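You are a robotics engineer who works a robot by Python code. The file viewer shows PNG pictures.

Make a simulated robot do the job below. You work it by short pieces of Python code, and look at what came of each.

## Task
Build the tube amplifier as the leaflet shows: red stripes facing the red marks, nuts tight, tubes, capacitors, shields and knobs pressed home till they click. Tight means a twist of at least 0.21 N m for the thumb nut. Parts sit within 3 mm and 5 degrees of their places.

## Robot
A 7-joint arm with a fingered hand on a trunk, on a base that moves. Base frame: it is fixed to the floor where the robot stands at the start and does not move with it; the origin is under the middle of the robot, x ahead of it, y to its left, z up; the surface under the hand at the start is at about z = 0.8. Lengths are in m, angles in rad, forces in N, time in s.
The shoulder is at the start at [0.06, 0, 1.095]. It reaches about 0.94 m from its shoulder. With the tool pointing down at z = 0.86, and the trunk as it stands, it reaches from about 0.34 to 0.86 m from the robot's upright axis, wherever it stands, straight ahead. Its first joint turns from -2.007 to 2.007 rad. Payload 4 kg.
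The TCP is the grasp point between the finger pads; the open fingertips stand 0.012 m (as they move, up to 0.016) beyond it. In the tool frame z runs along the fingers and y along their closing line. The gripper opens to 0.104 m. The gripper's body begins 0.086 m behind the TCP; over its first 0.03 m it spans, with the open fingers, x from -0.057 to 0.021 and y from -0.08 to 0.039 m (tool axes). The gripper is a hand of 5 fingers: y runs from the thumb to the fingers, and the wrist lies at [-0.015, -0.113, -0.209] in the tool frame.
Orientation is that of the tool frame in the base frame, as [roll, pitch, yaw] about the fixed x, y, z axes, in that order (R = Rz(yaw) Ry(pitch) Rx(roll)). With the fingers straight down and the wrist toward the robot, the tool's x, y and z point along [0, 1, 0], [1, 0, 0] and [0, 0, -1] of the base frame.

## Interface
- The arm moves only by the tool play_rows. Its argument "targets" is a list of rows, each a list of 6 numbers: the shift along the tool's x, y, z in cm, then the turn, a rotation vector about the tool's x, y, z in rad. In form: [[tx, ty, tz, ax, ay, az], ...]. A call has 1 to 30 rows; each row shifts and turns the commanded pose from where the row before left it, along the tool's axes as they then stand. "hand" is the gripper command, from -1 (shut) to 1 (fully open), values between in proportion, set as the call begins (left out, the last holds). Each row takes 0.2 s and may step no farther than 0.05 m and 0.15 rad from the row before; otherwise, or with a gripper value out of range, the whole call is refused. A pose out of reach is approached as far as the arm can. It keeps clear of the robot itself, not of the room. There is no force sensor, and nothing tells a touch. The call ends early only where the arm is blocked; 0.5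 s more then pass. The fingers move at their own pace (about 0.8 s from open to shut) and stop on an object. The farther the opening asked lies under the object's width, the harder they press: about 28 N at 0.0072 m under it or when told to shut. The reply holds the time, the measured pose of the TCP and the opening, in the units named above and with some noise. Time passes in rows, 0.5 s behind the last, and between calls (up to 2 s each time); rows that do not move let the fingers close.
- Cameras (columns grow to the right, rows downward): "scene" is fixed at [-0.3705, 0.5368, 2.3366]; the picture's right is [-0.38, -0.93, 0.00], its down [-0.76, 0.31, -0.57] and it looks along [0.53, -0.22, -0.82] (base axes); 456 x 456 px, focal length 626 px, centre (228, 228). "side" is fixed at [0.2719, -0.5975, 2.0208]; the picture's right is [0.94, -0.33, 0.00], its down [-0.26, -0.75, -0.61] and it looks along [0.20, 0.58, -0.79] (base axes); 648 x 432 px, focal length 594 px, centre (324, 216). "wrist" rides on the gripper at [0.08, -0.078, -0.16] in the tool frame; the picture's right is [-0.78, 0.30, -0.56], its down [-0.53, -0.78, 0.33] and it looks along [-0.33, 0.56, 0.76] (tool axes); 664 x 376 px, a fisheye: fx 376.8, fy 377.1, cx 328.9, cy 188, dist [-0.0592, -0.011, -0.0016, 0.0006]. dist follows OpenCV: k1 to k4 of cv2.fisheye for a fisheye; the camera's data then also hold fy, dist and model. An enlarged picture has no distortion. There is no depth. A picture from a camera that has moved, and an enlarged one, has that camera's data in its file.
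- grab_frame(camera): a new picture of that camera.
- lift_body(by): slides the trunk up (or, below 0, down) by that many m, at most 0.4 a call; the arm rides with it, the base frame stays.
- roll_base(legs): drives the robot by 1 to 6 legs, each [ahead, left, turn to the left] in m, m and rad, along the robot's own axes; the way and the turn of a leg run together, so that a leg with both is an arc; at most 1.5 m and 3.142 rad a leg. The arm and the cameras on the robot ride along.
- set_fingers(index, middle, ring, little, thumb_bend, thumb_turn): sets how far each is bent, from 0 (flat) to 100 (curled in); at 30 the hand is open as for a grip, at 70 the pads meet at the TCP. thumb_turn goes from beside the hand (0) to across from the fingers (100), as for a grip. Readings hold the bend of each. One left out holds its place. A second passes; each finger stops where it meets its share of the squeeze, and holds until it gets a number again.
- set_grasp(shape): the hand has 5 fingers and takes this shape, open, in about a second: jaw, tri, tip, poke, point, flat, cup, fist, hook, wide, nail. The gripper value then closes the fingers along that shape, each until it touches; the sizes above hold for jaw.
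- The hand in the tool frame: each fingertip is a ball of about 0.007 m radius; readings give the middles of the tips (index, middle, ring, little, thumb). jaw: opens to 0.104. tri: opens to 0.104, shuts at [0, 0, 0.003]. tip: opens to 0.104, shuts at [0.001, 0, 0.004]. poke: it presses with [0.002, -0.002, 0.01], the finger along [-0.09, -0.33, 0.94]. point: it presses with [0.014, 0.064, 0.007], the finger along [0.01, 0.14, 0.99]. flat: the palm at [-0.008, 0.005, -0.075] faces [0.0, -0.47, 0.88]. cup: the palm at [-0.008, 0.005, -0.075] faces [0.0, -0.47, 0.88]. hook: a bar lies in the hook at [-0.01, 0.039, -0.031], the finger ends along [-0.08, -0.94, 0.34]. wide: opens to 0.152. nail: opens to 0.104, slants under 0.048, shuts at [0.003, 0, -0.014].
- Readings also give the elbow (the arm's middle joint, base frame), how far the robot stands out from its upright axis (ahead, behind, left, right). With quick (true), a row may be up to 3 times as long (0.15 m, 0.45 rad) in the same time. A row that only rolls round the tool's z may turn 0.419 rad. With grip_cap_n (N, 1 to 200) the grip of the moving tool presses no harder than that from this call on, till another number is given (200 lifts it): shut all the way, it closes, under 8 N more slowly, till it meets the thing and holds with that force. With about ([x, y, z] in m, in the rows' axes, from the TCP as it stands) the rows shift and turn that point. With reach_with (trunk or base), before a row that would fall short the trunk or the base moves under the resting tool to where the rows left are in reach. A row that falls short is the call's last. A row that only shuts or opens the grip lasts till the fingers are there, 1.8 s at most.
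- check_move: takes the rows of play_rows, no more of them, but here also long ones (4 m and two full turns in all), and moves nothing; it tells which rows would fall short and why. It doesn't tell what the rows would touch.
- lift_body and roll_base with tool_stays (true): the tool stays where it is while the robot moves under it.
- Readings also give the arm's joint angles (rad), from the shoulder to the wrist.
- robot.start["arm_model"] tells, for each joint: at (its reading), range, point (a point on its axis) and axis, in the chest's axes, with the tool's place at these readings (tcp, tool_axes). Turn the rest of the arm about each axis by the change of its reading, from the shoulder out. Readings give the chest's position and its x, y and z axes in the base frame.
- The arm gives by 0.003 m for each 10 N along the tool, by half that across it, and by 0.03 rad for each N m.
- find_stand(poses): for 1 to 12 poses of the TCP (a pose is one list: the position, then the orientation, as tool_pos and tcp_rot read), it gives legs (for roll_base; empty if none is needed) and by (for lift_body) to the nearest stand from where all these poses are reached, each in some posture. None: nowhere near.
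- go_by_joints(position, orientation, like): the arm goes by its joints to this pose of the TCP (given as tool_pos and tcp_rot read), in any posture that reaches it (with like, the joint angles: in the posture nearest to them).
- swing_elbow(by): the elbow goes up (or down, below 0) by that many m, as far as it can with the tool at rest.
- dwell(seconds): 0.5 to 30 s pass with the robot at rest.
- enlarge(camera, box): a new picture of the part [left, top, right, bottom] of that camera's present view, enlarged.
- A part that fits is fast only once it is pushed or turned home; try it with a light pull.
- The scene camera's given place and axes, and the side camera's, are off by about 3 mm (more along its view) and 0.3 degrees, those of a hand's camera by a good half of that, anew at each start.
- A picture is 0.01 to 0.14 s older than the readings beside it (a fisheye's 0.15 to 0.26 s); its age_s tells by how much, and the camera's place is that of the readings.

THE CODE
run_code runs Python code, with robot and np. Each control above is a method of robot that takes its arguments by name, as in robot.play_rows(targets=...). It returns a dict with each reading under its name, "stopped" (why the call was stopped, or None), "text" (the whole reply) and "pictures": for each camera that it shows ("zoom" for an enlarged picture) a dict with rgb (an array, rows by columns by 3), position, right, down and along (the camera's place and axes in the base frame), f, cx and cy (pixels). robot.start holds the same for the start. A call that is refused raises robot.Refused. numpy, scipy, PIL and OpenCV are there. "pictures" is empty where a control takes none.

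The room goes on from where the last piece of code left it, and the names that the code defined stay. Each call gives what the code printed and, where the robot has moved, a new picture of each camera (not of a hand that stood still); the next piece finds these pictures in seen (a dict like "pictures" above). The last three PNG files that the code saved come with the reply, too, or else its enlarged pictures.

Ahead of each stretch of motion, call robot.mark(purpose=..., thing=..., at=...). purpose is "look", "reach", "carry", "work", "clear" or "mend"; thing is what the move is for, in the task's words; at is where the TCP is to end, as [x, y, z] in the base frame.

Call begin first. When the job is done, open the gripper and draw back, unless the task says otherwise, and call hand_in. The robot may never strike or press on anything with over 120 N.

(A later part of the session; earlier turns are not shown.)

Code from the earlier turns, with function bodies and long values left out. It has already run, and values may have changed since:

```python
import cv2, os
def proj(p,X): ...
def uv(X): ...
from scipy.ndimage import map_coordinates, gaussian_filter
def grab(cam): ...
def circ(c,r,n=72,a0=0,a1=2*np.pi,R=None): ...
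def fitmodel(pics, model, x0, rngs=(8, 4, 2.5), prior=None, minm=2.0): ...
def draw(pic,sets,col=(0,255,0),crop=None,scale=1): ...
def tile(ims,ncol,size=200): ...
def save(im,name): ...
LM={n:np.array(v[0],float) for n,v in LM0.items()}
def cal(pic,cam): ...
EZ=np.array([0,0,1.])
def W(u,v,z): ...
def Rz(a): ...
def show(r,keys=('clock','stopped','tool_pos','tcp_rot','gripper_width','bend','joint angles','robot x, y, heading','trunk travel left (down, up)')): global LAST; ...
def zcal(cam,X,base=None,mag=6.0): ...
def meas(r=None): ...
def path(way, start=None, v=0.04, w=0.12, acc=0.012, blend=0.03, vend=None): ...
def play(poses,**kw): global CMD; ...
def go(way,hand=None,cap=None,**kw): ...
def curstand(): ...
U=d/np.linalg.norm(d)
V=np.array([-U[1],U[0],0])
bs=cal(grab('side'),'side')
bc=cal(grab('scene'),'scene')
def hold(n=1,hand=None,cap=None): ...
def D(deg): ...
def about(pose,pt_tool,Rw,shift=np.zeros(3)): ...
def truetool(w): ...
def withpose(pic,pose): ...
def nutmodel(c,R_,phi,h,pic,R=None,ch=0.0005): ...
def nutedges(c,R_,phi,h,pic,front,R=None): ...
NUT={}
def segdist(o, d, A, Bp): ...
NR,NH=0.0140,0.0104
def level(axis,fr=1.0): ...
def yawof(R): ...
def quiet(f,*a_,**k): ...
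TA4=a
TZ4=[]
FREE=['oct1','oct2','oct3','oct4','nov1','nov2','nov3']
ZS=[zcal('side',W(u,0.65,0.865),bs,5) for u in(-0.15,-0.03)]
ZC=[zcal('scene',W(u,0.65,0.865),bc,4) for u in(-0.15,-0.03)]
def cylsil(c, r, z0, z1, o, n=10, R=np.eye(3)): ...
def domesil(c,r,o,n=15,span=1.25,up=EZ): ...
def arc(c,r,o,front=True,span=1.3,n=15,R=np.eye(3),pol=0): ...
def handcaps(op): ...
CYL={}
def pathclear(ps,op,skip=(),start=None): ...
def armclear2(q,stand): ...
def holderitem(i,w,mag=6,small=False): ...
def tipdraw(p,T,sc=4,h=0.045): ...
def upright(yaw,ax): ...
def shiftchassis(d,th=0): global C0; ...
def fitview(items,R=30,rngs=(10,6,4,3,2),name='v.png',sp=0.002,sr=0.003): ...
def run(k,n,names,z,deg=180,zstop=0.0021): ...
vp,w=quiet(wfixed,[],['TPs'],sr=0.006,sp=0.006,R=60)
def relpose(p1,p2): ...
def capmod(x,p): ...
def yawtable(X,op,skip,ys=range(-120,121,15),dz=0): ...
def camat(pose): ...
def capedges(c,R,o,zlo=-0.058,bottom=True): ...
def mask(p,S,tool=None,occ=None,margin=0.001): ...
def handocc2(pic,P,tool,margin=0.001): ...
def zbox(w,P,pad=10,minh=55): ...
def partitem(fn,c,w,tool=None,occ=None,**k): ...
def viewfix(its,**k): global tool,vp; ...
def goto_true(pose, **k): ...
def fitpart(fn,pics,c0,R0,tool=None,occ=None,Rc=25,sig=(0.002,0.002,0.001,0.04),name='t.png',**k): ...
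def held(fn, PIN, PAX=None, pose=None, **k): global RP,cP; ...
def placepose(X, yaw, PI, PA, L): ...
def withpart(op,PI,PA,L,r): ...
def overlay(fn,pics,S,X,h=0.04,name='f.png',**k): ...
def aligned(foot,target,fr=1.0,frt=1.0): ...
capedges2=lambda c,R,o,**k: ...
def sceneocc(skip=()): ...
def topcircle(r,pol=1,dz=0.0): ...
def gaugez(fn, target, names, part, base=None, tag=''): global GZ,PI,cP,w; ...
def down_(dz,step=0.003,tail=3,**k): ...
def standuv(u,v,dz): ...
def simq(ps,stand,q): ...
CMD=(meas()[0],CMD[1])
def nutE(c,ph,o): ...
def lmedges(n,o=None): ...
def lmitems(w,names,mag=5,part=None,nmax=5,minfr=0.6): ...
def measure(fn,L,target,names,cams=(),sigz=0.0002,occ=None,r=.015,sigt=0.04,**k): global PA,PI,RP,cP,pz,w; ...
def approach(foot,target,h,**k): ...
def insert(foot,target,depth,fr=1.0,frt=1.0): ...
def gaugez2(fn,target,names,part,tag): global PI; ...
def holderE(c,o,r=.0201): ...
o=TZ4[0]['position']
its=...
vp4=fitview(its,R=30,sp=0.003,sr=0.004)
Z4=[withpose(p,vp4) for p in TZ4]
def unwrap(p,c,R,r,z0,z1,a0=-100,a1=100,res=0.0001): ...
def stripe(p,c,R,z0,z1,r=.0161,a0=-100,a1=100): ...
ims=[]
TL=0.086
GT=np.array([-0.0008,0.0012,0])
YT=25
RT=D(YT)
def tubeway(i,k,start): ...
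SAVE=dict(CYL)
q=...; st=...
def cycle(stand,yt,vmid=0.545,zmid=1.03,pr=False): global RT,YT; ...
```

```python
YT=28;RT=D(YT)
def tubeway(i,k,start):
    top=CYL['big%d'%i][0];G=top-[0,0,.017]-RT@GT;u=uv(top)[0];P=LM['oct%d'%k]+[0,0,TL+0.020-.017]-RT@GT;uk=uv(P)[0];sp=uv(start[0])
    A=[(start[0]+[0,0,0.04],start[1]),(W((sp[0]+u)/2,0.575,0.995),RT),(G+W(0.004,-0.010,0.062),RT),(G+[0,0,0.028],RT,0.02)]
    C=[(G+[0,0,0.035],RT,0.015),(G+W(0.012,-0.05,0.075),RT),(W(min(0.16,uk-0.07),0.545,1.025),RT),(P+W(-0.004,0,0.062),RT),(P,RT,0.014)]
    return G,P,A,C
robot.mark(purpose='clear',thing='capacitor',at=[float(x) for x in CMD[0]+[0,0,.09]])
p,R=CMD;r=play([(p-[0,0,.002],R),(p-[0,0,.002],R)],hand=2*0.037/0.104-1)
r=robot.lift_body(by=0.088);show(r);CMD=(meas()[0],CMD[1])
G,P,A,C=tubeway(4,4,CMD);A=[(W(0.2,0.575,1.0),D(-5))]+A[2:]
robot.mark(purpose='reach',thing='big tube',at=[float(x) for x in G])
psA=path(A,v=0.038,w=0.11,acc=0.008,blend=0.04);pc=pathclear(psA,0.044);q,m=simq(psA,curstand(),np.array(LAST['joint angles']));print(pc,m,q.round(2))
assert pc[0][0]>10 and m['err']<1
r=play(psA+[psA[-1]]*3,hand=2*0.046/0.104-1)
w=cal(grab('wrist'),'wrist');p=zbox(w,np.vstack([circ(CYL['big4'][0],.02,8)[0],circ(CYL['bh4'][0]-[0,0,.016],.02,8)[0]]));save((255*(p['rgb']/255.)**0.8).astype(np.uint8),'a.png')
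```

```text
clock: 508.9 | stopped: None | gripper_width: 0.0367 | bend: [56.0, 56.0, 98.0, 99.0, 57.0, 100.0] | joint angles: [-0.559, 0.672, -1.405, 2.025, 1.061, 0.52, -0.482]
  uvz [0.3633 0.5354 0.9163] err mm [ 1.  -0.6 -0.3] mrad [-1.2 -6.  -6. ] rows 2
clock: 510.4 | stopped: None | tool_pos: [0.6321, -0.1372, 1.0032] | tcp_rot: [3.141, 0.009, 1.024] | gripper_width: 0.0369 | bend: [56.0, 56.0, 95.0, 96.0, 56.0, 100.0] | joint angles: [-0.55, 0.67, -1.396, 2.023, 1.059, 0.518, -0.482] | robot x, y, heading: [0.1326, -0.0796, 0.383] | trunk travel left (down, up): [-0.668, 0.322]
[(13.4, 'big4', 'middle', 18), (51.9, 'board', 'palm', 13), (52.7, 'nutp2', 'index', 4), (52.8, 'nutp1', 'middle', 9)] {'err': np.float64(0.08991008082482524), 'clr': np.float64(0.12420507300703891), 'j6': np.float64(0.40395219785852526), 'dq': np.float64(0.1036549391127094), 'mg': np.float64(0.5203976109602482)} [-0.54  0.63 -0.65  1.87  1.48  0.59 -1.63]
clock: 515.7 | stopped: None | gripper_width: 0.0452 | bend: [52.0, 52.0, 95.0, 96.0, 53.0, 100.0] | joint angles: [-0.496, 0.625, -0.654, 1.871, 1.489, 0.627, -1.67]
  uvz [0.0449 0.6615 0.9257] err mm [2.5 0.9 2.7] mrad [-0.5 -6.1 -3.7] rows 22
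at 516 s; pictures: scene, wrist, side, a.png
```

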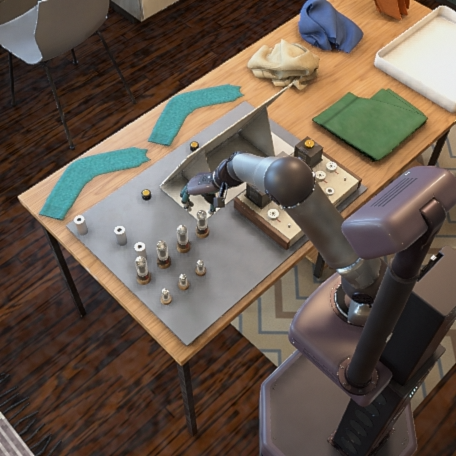

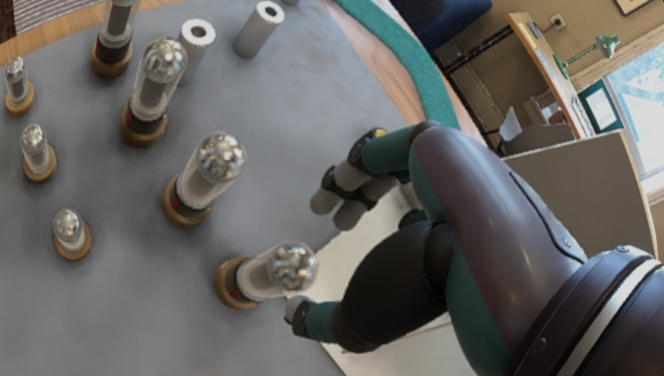

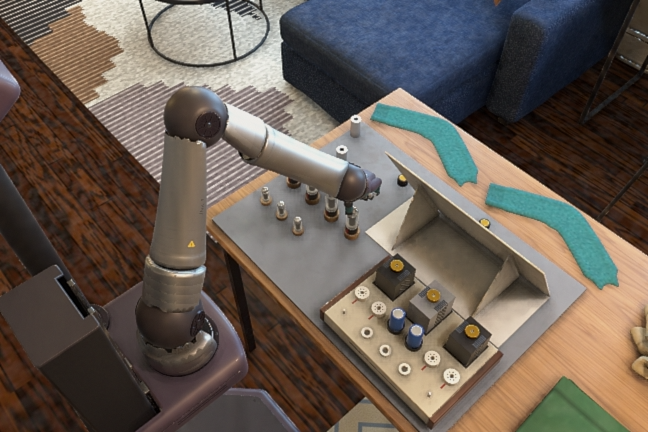

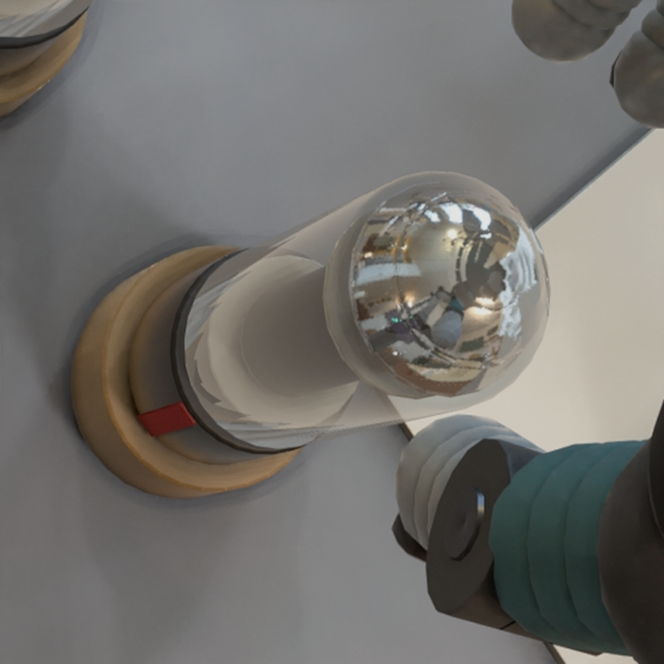

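```python
def holderitems(w,idx,tool):
    out=[]
    for i in idx:
        c=CYL['bh%d'%i][0];E=holderE(c,w['position']);occ=sceneocc(('bh%d'%i,'big%d'%i));m=mask(w,E,tool,occ)
        if sum(len(s[0]) for s in m)>18: p=zbox(w,circ(c-[0,0,.008],.024,8)[0],minh=60);out.append((p,mask(p,E,tool,occ)))
    return out
tool=truetool(w);viewfix(holderitems(w,(1,2,3,4),tool)+lmitems(w,['shield2','shield3']))
pT=withpose(p,vp)
def bigE(c,R,o,x=None,foot=True):
    x=BP if x is None else x;rg,zd,rb,zb,zf,rm,zm,ri,zi=x;f=c-R[:,2]*TL;u=R[:,2]
    S=domesil(f+u*zd,rg,o,21,1.45,u)+cylsil(f,rg,.030,zd-.002,o,8,R)+arc(f+u*zb,rb,o,span=1.35,n=21,R=R)+arc(f+u*zm,rm,o,span=0.9,n=11,R=R)+arc(f+u*zi,ri,o,span=1.2,n=15,R=R)
    if foot: S+=arc(f+u*zf,rb,o,span=1.3,n=21,R=R)
    return S
BP=np.array([.0150,.071,.0160,.0192,.0005,.0125,.064,.015,.0205])
c4=CYL['big4'][0];pics=[pT]+Z4[:3];cs={id(pT):c4,**{id(Z4[i]):CYL['big%d'%(i+1)][0] for i in range(3)}}
def md(x,p):
    S=bigE(cs[id(p)],np.eye(3),p['position'],x)
    return S if p is pT else [S[3],S[5],S[6]]
BP,e=fitmodel(pics,md,BP,(8,5,3,2),prior=lambda y:(y-BP)/0.002);print((BP*1000).round(2),e)
save(tile([draw(p,[m[0] for m in md(BP,p)]) for p in pics[:2]],2,800),'a.png')
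```

```text
view fix mm [ 0.9 -0.3 -0.5] mrad [-0.7  1.1 -0.5] res 0.18
  tool vs cmd uvz [1.2 5.1 1.5] mrad [ 1.8 -4.3 -5.1]  reading vs cmd [0.1 2.6 2.7]
[15.45 72.33 15.67 20.3  -0.5  12.13 64.37 14.25 20.36] 0.32878723870412163
at 516 s; pictures: v.png, a.png
```

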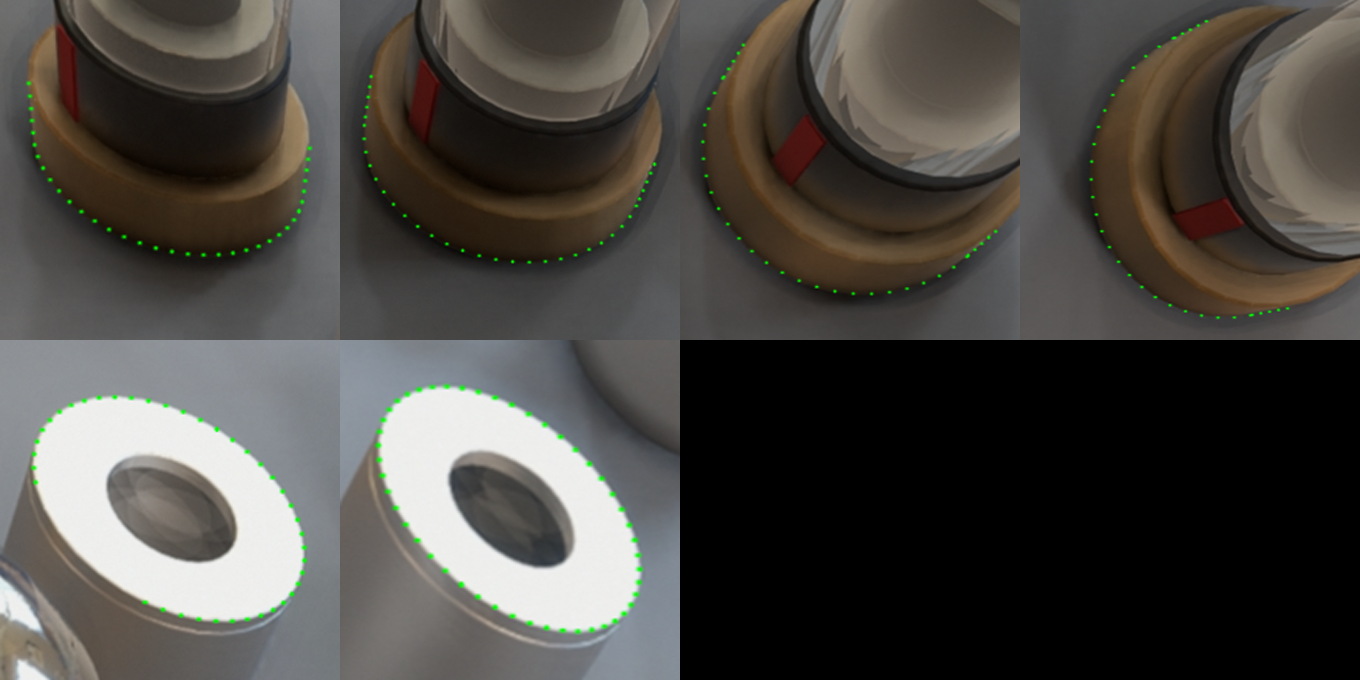

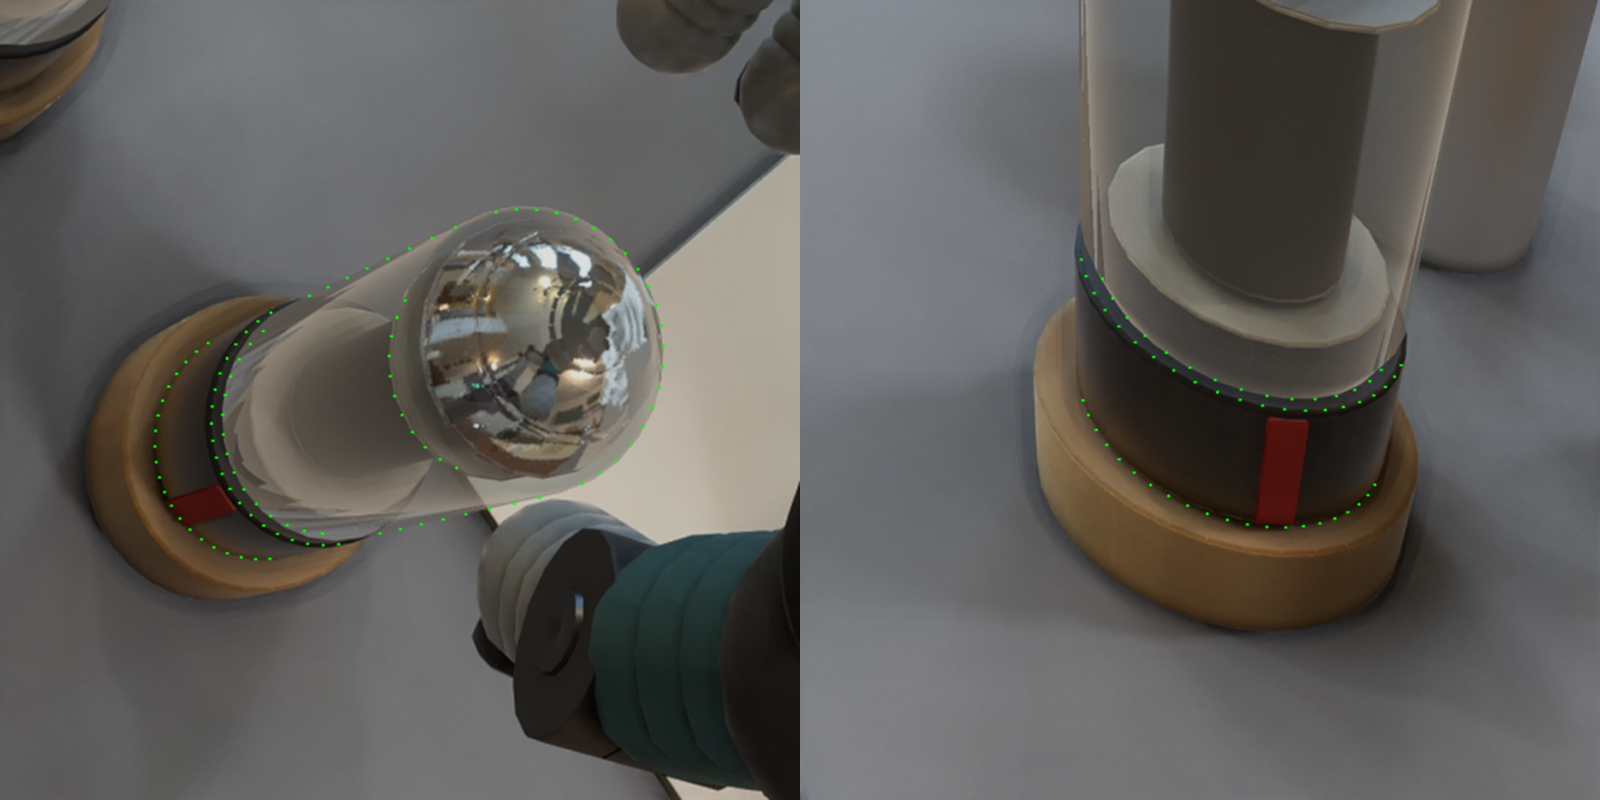

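```python
def bigE(c,R,o,x=None,foot=True):
    x=BP if x is None else x;rg,zd,rb,zb,zf,rm,zm,ri,zi=x;f=c-R[:,2]*TL;u=R[:,2]
    S=domesil(f+u*zd,rg,o,21,1.45,u)+cylsil(f,rg,.030,zd-.002,o,8,R)+arc(f+u*zm,rm,o,span=0.9,n=11,R=R)+arc(f+u*zi,ri,o,span=1.2,n=19,R=R)
    if foot: S+=arc(f+u*zf,rb,o,span=1.3,n=25,R=R)
    return S
T=goto_true((G,RT));r=go([(T[0]+[0,0,0.016],T[1]),T],v=0.012,acc=0.006,blend=0.008)
r=hold(3,hand=-0.66);print(r['fingertips'])
PI,PA=held(bigE,GT+[0,0,-0.017],sig=(0.002,0.002,0.0002,0.04))
```

```text
clock: 517.0 | stopped: None | gripper_width: 0.0452 | bend: [52.0, 52.0, 95.0, 96.0, 53.0, 100.0] | joint angles: [-0.478, 0.684, -0.627, 1.892, 1.618, 0.627, -1.798]
  uvz [0.0434 0.6579 0.8954] err mm [3.7 1.8 1.9] mrad [ 2.  -3.1 -1.9] rows 4
clock: 518.7 | stopped: None | gripper_width: 0.0245 | bend: [63.0, 60.0, 100.0, 100.0, 61.0, 100.0] | joint angles: [-0.478, 0.684, -0.625, 1.892, 1.618, 0.627, -1.798]
  uvz [0.0433 0.6578 0.8952] err mm [3.6 1.8 1.7] mrad [ 2.  -3.1 -1.9] rows 3
[[0.008, 0.0186, 0.0031], [-0.0084, 0.0201, 0.0026], [-0.0251, -0.0064, -0.064], [-0.0359, -0.0069, -0.0697], [0.0003, -0.018, 0.0013]]
  in tool [ -2.86   2.65 -16.99] axis in tool deg [-0.73  0.87] res 0.33
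at 519 s; pictures: scene, wrist, side, t.png
```

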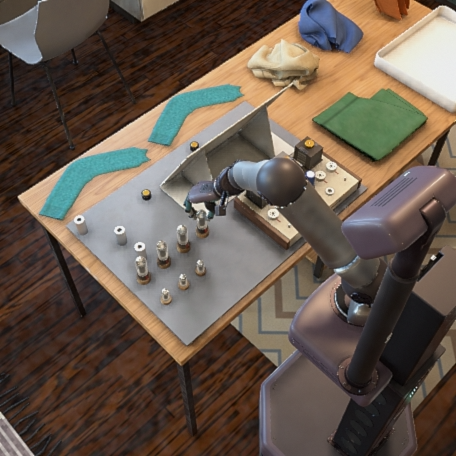

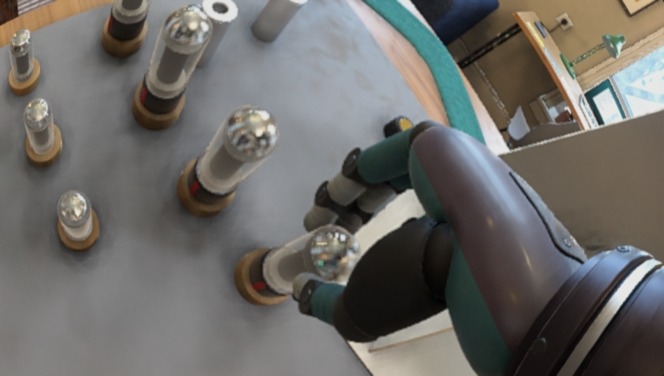

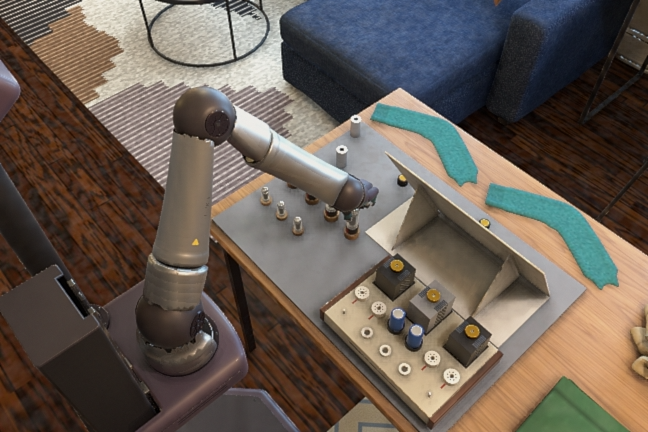

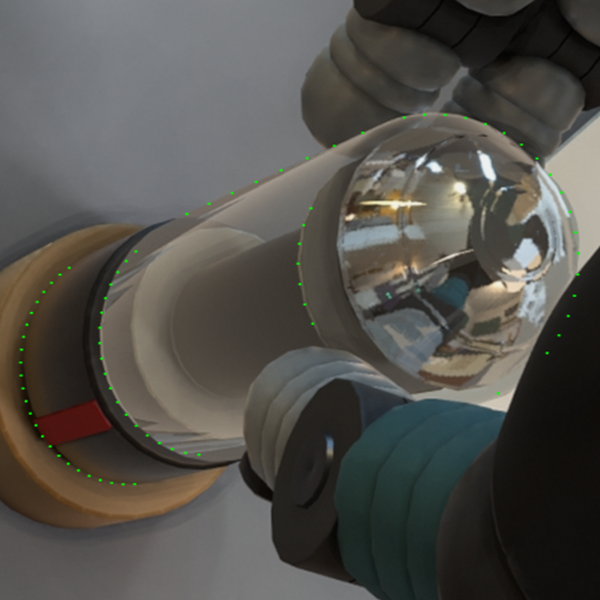

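```python
def handocc2(pic,P,tool,margin=0.001):
    p,R=tool;o=pic['position'];d=P-o;occ=np.zeros(len(P),bool);FT=np.array(LAST['fingertips']);op=(FT[:2,1].mean()-FT[4,1])-.014;dy=(FT[:2,1].mean()+FT[4,1])/2
    for A,B_,r_,nm in handcaps(op):
        if nm=='cam' and pic.get('cam')=='wrist': continue
        s=np.array([0,dy,0]) if nm in('index','middle','thumb') else 0
        occ|=segdist(o,d*0.999,p+R@(A+s),p+R@(B_+s+1e-6))<r_+margin+(0.003 if nm=='thenar' else 0)
    return occ
OFF=W(0.001,0.003,0.001)
def carrytube(i,k):
    P,Rp=placepose(LM['oct%d'%k]+[0,0,0.021],YT,PI,PA,TL);P=P-OFF;uk=uv(P)[0];p,R=CMD
    robot.mark(purpose='carry',thing='big tube',at=[float(x) for x in P-[0,0,0.021]])
    C=[(p+[0,0,0.035],R,0.012),(p+W(0.012,-0.05,0.08),R),(W(min(0.16,uk-0.07),0.543,1.025),Rp),(P+W(-0.004,0,0.062),Rp),(P,Rp,0.014)]
    if k<3: C[2]=(W(uk-0.085,0.535,1.0),Rp);C[3]=(P+W(-0.004,0,0.04),Rp)
    ps=path(C,v=0.038,w=0.11,acc=0.008,blend=0.03);CYL.pop('big%d'%i,None)
    Pn,Rr,N=withpart(0.023,PI,PA,TL,.016);HP=(np.vstack([Pn,PI-PA[:,2]*(TL+.009)]),np.r_[Rr,.008],np.r_[N,['spigot']])
    pc=pathclear(ps,HP,('bh%d'%i,'mat','chassis'));q,m=simq(ps,curstand(),np.array(LAST['joint angles']));print(pc,{k:round(float(x),2) for k,x in m.items()},q.round(2))
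    assert pc[0][0]>8 and m['err']<1 and m['mg']>0.15
    return play(ps+[ps[-1]]*3)
r=carrytube(4,4)
ALL=FREE+['cap1','cap2','N1','N2','N3']
foot=measure(bigE,TL,LM['oct4'],ALL,r=.016)
pS=zcal('side',foot,bs,6);pC=zcal('scene',foot,bc,6)
overlay(bigE,[withpose(zcal('wrist',foot-[0,0,.008],withpose(w,vp),5),vp),pS,pC],[circ(LM['oct4'],.016,36)[0]],foot-[0,0,.005],0.03)
```

```text
[(19.0, 'cap2', 'spigot', 14), (19.1, 'cap1', 'spigot', 14), (29.6, 'T2s', 'part', 22), (30.1, 'big3', 'index', 0)] {'err': 0.05, 'clr': 0.12, 'j6': 0.59, 'dq': 0.12, 'mg': 0.47} [ 0.4   0.82 -0.87  1.54  1.31  1.39 -2.13]
clock: 524.2 | stopped: None | gripper_width: 0.0227 | bend: [64.0, 60.0, 100.0, 100.0, 62.0, 100.0] | joint angles: [0.457, 0.853, -0.846, 1.491, 1.312, 1.415, -2.131]
  uvz [0.4662 0.5292 0.9627] err mm [0.1 1.9 0.6] mrad [ 1.1 -3.9 -1.6] rows 27
  view fix mm [ 0.4  1.7 -0.7] mrad [ 0.1  1.9 -1.4] res 0.2
  tool vs cmd uvz [-1.1  1.8 -0.1] mrad [ 1.5 -1.3 -2.3]  reading vs cmd [-1.7  0.8  0.6]
  foot rel target [-1.39 -1.58 19.94] top [ -1.14  -1.23 105.94] axis uv deg [0.16 0.23] in tool [ -3.72   2.23 -16.98] [-0.98  1.11] res 0.41
at 524 s; pictures: scene, wrist, side, v.png, t.png, f.png
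```

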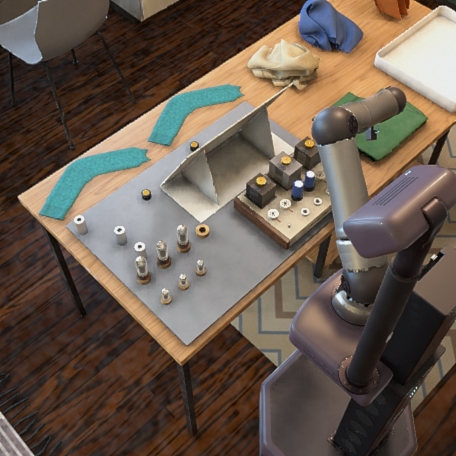

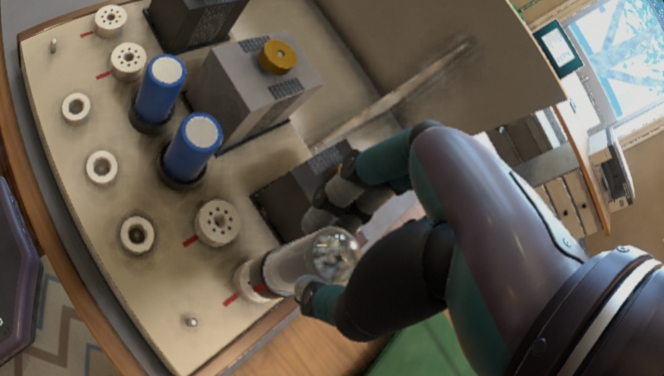

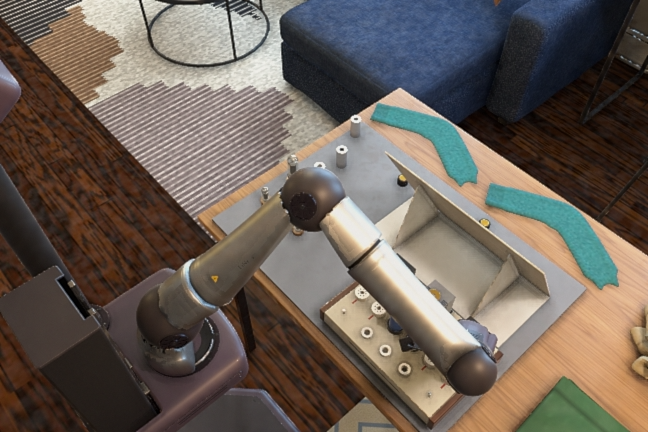

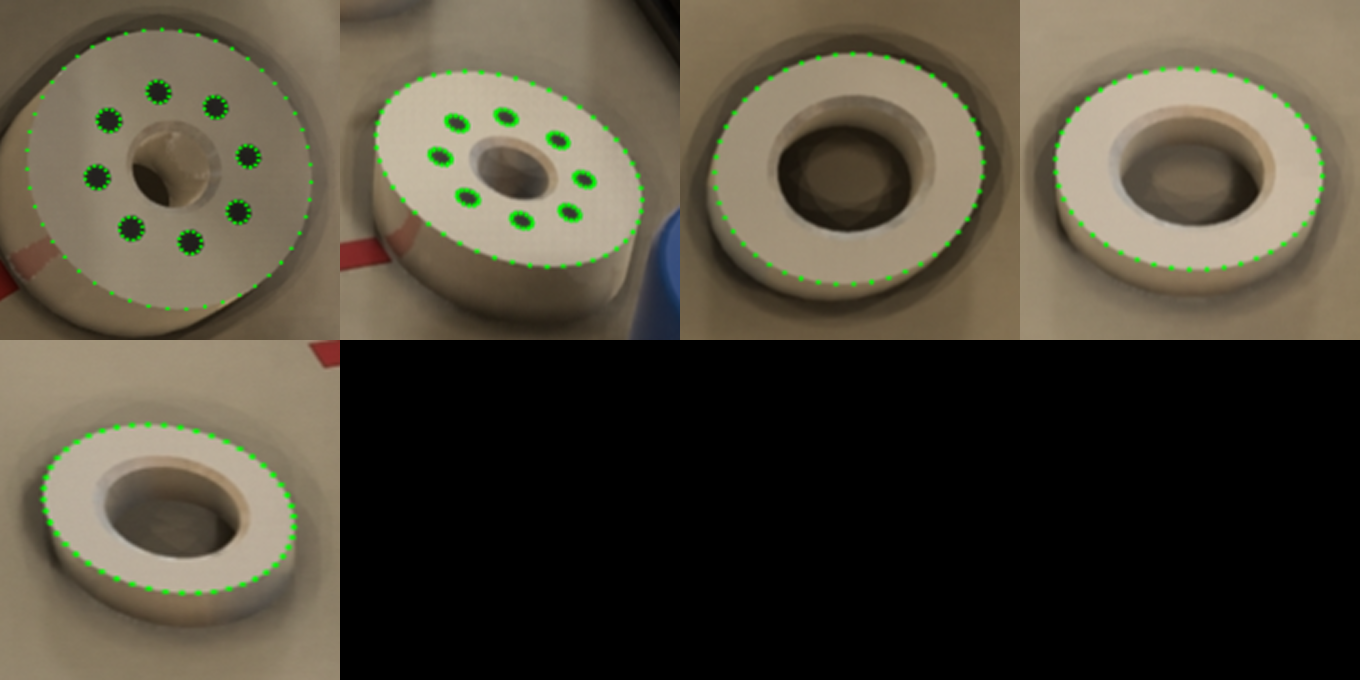

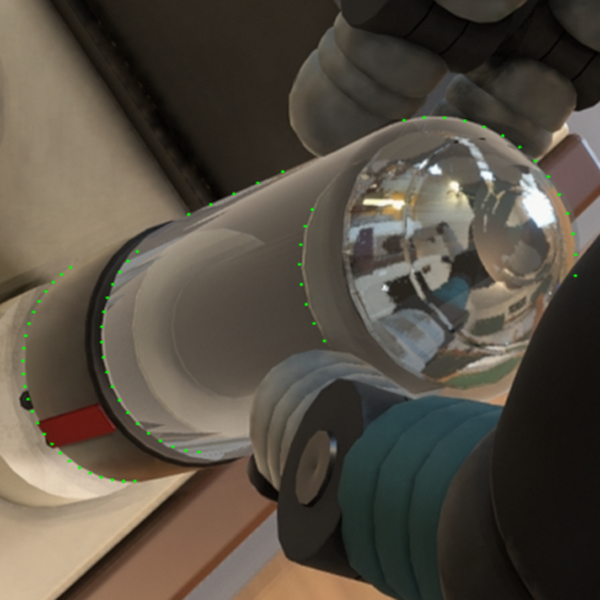

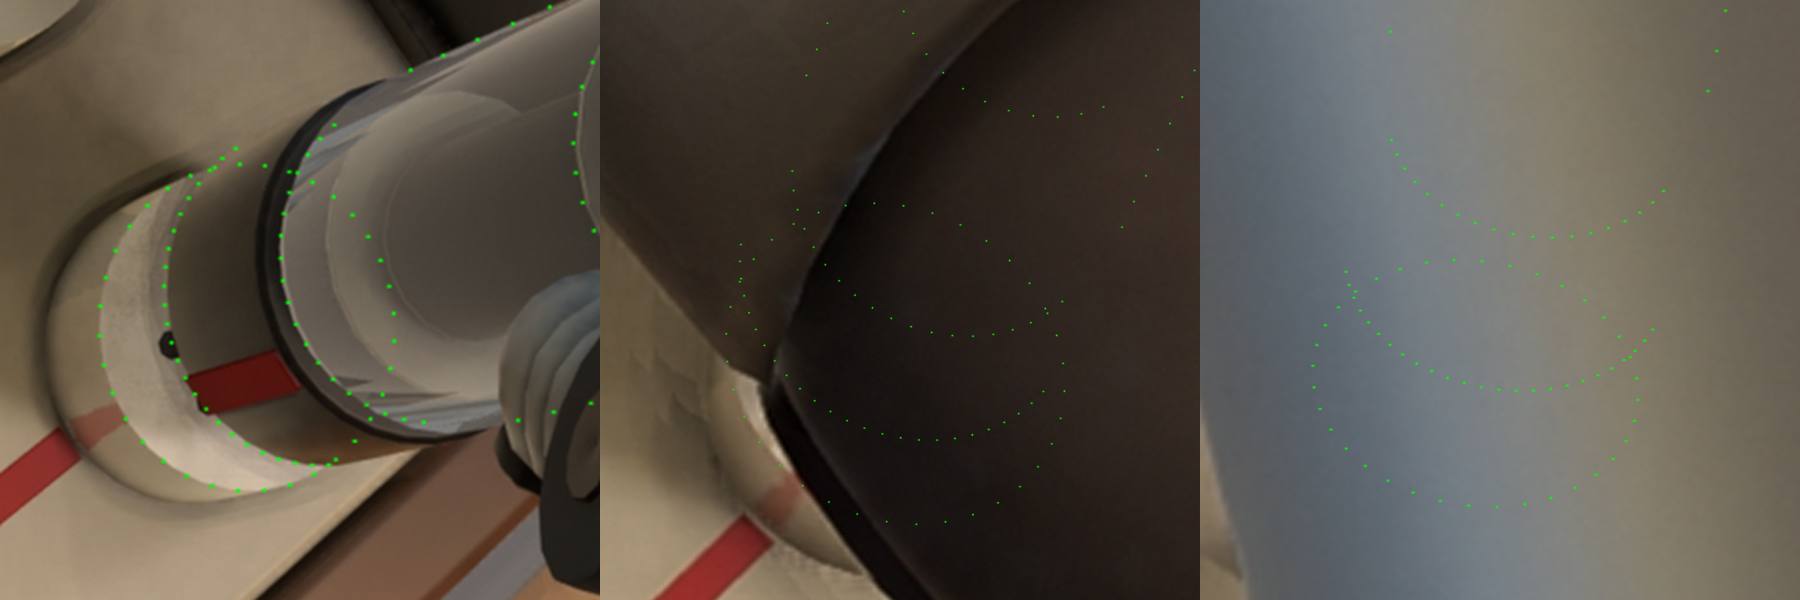

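```python
def markdir(p,k):
    # direction of the red mark on the chassis, degrees CCW from the front
    c=LM['oct%d'%k]-[0,0,.0138];a=np.radians(np.arange(-25,25,0.1));rr=np.arange(.020,.028,.0002);A,Rr=np.meshgrid(a,rr)
    G_=c+Rr[...,None]*(-V*np.cos(A)[...,None]+U*np.sin(A)[...,None]);q=proj(p,G_.reshape(-1,3)).reshape(*A.shape,2).astype(np.float32)-.5
    f=cv2.remap(p['rgb'],q[...,0],q[...,1],cv2.INTER_LINEAR).astype(float);red=np.clip(f[...,0]-(f[...,1]+f[...,2])/2-30,0,None).mean(0);return np.degrees((red*a).sum()/red.sum())
def stripenow(k,foot,RP_):
    p=withpose(zbox(withpose(w,vp),np.vstack([circ(foot+[0,0,.02],.018,8)[0],circ(LM['oct%d'%k]-[0,0,.014]-V*.02,.012,8)[0]]),pad=5),vp)
    s=stripe(p,foot,level(RP_[:,2]).T,.004,.016,r=.0164,a0=-40,a1=40);m=markdir(p,k);print('  stripe',np.round(s,1),'mark',round(m,2));return s[0]-m
ds=stripenow(4,foot,RP)
```

```text
stripe [ 0.1 14.8 61.6] mark 0.22
at 524 s; pictures: 1221_zoom.png
```

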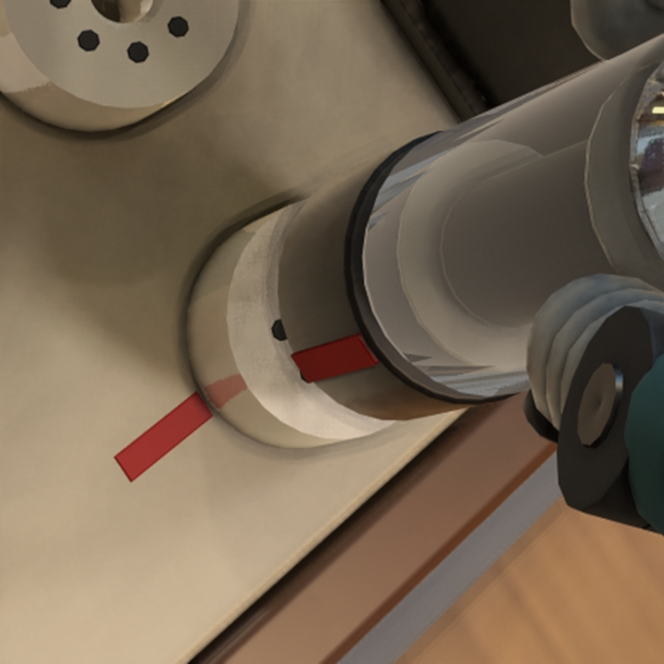

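```python
def lower(foot,target,h,dyaw=0,fr=1.0,frt=1.0):
    bt=tool[1].T@(foot-tool[0]);p1,R1=about(CMD,bt,Rz(np.radians(dyaw))@level(RP[:,2],frt),fr*(target-foot)*[1,1,0]);dz=foot[2]-target[2]-h
    n=max(2,int(np.ceil((dz-.0015)/.0035))+1);zs=np.linspace(min(.0015,dz/2),dz,n)
    return quiet(play,[(p1-[0,0,z],R1) for z in zs]+[(p1-[0,0,dz],R1)]*3)
r=lower(foot,LM['oct4'],0.007,-ds)
foot=measure(bigE,TL,LM['oct4'],ALL,r=.016);ds=stripenow(4,foot,RP)
```

```text
view fix mm [ 0.1  0.7 -0.5] mrad [-0.4  0.8 -1.6] res 0.2
  tool vs cmd uvz [-1.   2.3  0.5] mrad [ 2.1  3.5 -3.3]  reading vs cmd [-1.   1.5  0.2]
  foot rel target [-0.71 -0.47  6.42] top [ 0.32  0.99 92.4 ] axis uv deg [0.69 0.98] in tool [ -4.02   2.52 -15.87] [-1.81  1.5 ] res 0.64
  stripe [-0.8 15.  55.2] mark 0.96
at 527 s; pictures: scene, wrist, side, v.png, t.png
```

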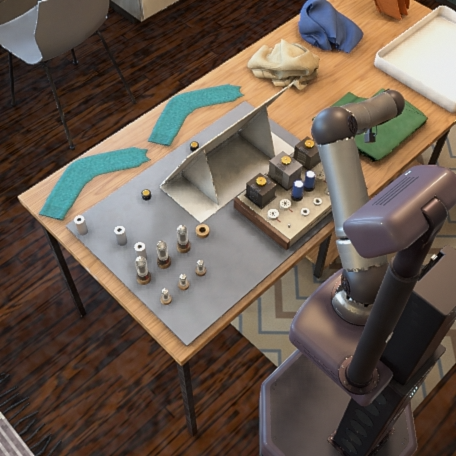

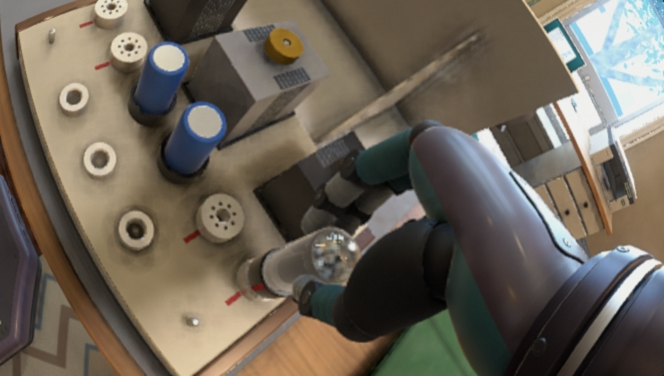

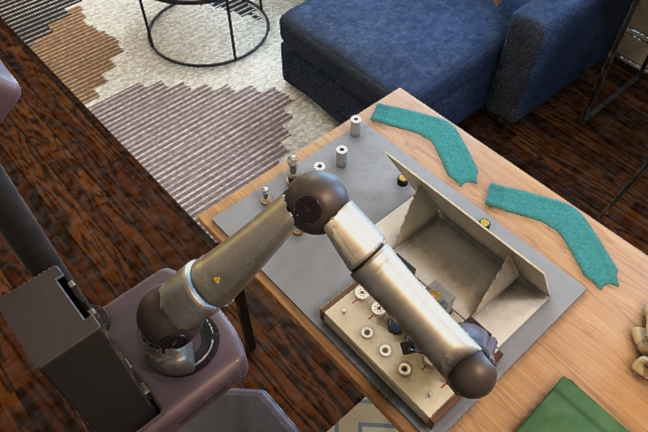

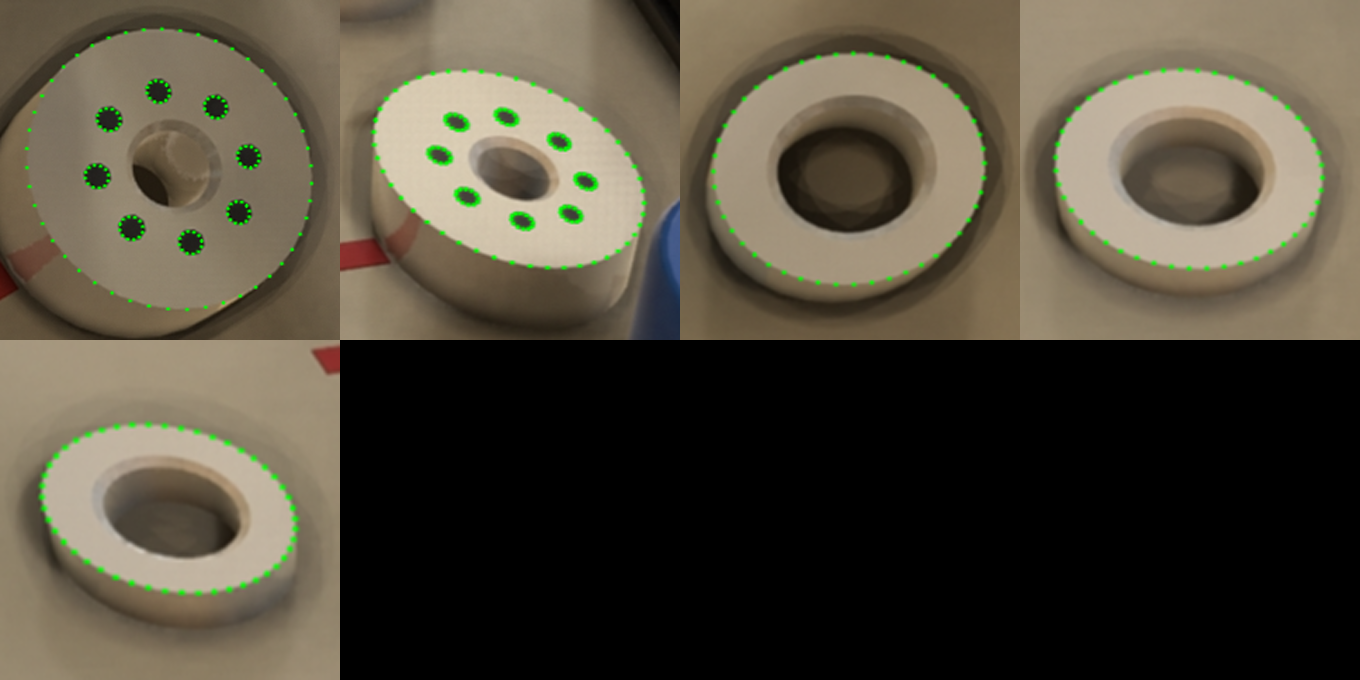

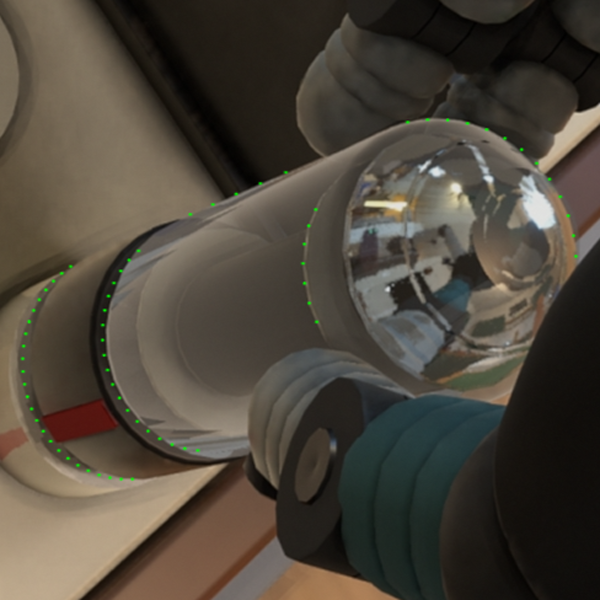

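```python
def baseE(c,R,o,x=None,foot=True,ang=0.0):
    r1,z1,r2,z2,r3,z3,zs0,zs1,hw=BQ if x is None else x;f=c-R[:,2]*TL;u=R[:,2]
    S=arc(f+u*z1,r1,o,span=1.25,n=21,R=R,pol=1)+arc(f+u*z2,r2,o,span=1.25,n=21,R=R,pol=-1)
    if foot: S+=arc(f+u*z3,r3,o,span=1.15,n=21,R=R,pol=-1)
    return S
BQ=np.array([.01425,.0204,.016,.0192,.0158,0,.0004,.019,.0021])
pics=[pT];x,e=fitmodel(pics,lambda x,p:baseE(c4,np.eye(3),p['position'],x),BQ,(6,4,2,2),prior=lambda y:(y-BQ)/0.001);print((x*1000).round(2),e);BQ=x
def bigE(c,R,o,foot=True):
    rg,zd,rb,zb,zf,rm,zm,ri,zi=BP;f=c-R[:,2]*TL;u=R[:,2]
    return domesil(f+u*zd,rg,o,21,1.45,u)+cylsil(f,rg,.030,zd-.002,o,8,R)+arc(f+u*zm,rm,o,span=0.9,n=11,R=R)+baseE(c,R,o,foot=foot)
PI=np.array([-0.00372,0.00223,-0.017]);PA=tool[1].T@np.eye(3)
foot=measure(bigE,TL,LM['oct4'],ALL,r=.016,sigz=0.0001);ds=stripenow(4,foot,RP)
```

```text
[15.43 23.44 15.96 18.9  15.55 -2.41  0.4  19.    2.1 ] 0.23593690627512848
  view fix mm [ 0.1  0.7 -0.5] mrad [-0.4  0.8 -1.6] res 0.2
  tool vs cmd uvz [-1.   2.3  0.5] mrad [ 2.1  3.6 -3.3]  reading vs cmd [-1.   1.5  0.2]
  foot rel target [-0.38 -0.18  7.52] top [-0.02 -0.06 93.52] axis uv deg [0.24 0.08] in tool [ -3.23   1.77 -17.01] [-1.    0.92] res 0.35
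  stripe [-1.6 14.8 55.8] mark 0.86
at 527 s; pictures: v.png, t.png
```

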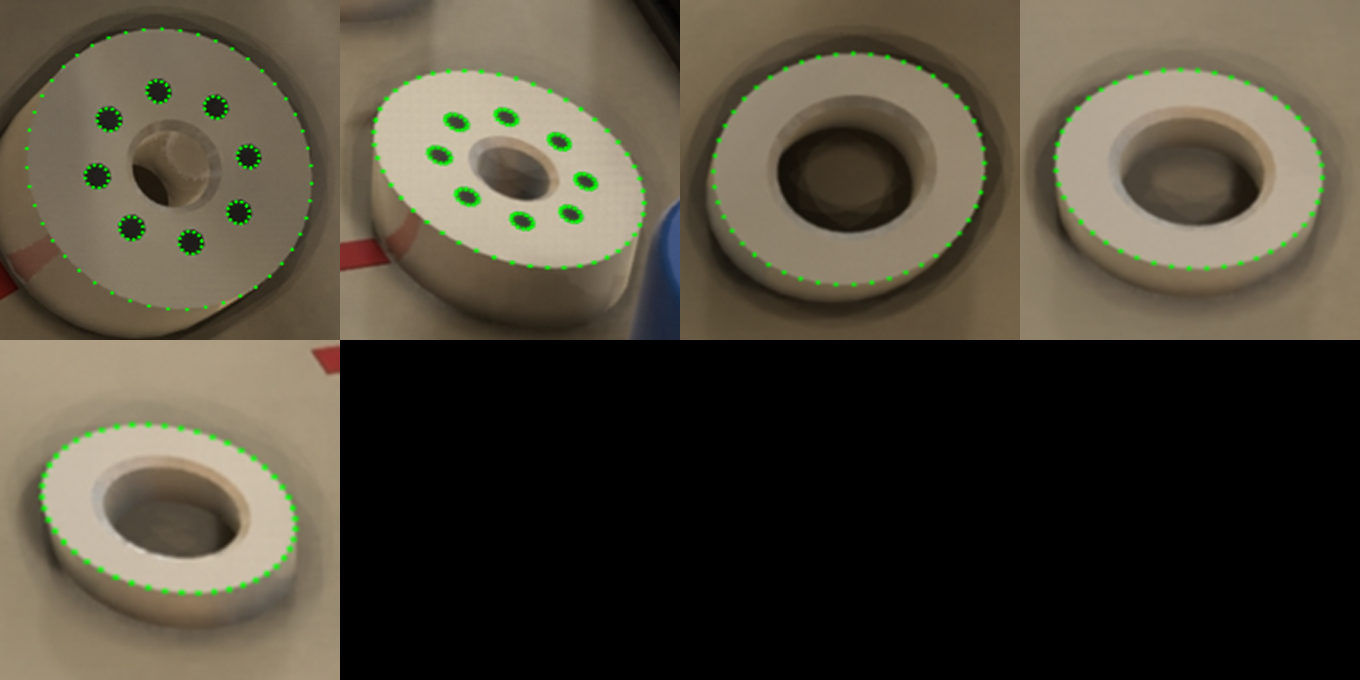

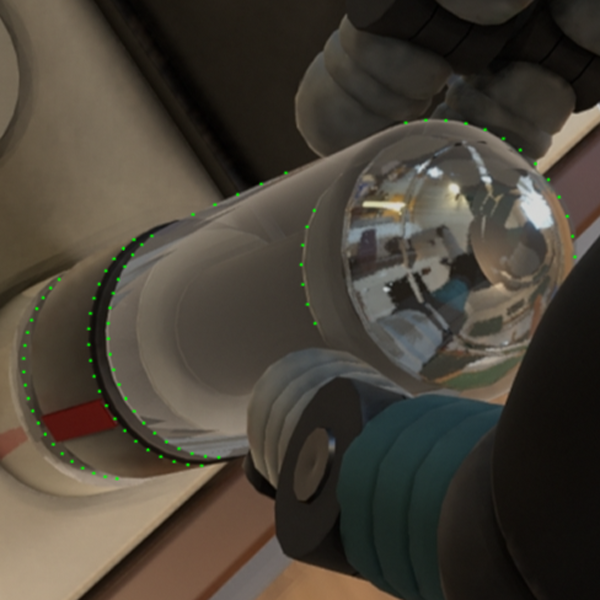

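```python
BQ[4:6]=(0.0158,0.0002)
rimE=lambda c,R,o:baseE(c,R,o,foot=False)
def gauge2(fn,Lref,L,target,names,r,tag='',sk=()):
    # tool give by view fix; the foot's height, taking the part to stand on the target's axis
    global w,GZ
    w=cal(grab('wrist'),'wrist');quiet(viewfix,lmitems(w,names,part=(L,r)),sp=0.004,sr=0.005)
    c0=tool[0]+tool[1]@PI;R0=tool[1]@PA;ref=c0-R0[:,2]*Lref;p=withpose(zbox(withpose(w,vp),circ(ref,r+.004,8)[0],pad=14),vp)
    c,R,e=fitpart(fn,[p],c0,R0,tool,sceneocc(sk),sig=(0.004,0.004,1e-5,1e-4));ref=c-R[:,2]*Lref;o=vp[0];d=(ref-o)/np.linalg.norm(ref-o)
    dh=d[:2]/np.linalg.norm(d[:2]);X=o+d*((target-o)[:2]@dh)/np.linalg.norm(d[:2])
    Pr=PI-PA[:,2]*Lref;o2,d2=tool[1].T@(o-tool[0]),tool[1].T@d;Xi=o2+d2*((Pr-o2)[:2]@d2[:2])/(d2[:2]@d2[:2])
    GZ=dict(give=(tool[0]-CMD[0])[2]*1000,foot=((X-target)[2]+Lref-L)*1000,slip=(Pr-Xi)[2]*1000,side=np.cross(np.r_[dh,0],X-target)[2]*1000,cmd=(CMD[0]-target)[2]*1000)
    print(tag,' '.join('%s %.2f'%kv for kv in GZ.items()),'(reading give %.1f) res %.2f'%((meas()[0]-CMD[0])[2]*1000,e),'lat',(uv(tool[0]-CMD[0])[:2]*1000).round(1));return dict(GZ)
gb=lambda k,tag:gauge2(rimE,TL-.02,TL,LM['oct%d'%k],ALL,.016,tag)
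g0=gb(4,'in')
robot.mark(purpose='work',thing='big tube',at=[float(x) for x in CMD[0]-[0,0,.0075]])
down_(0.0075+0.0045);g1=gb(4,'press');ds=stripenow(4,LM['oct4']+[0,0,g1['foot']/1000],np.eye(3))
save(withpose(zcal('wrist',LM['oct4']+[0,0,.005],withpose(w,vp),6),vp)['rgb'],'f.png')
```

```text
in give 0.46 foot 7.21 slip 0.12 side 0.16 cmd 75.98 (reading give 0.2) res 0.24 lat [-1.   2.3]
press give 4.06 foot 0.32 slip 1.11 side -0.02 cmd 63.98 (reading give 3.9) res 0.22 lat [-1.   2.4]
  stripe [-1.9 14.8 55. ] mark 0.54
at 529 s; pictures: scene, wrist, side, v.png, t.png, f.png
```

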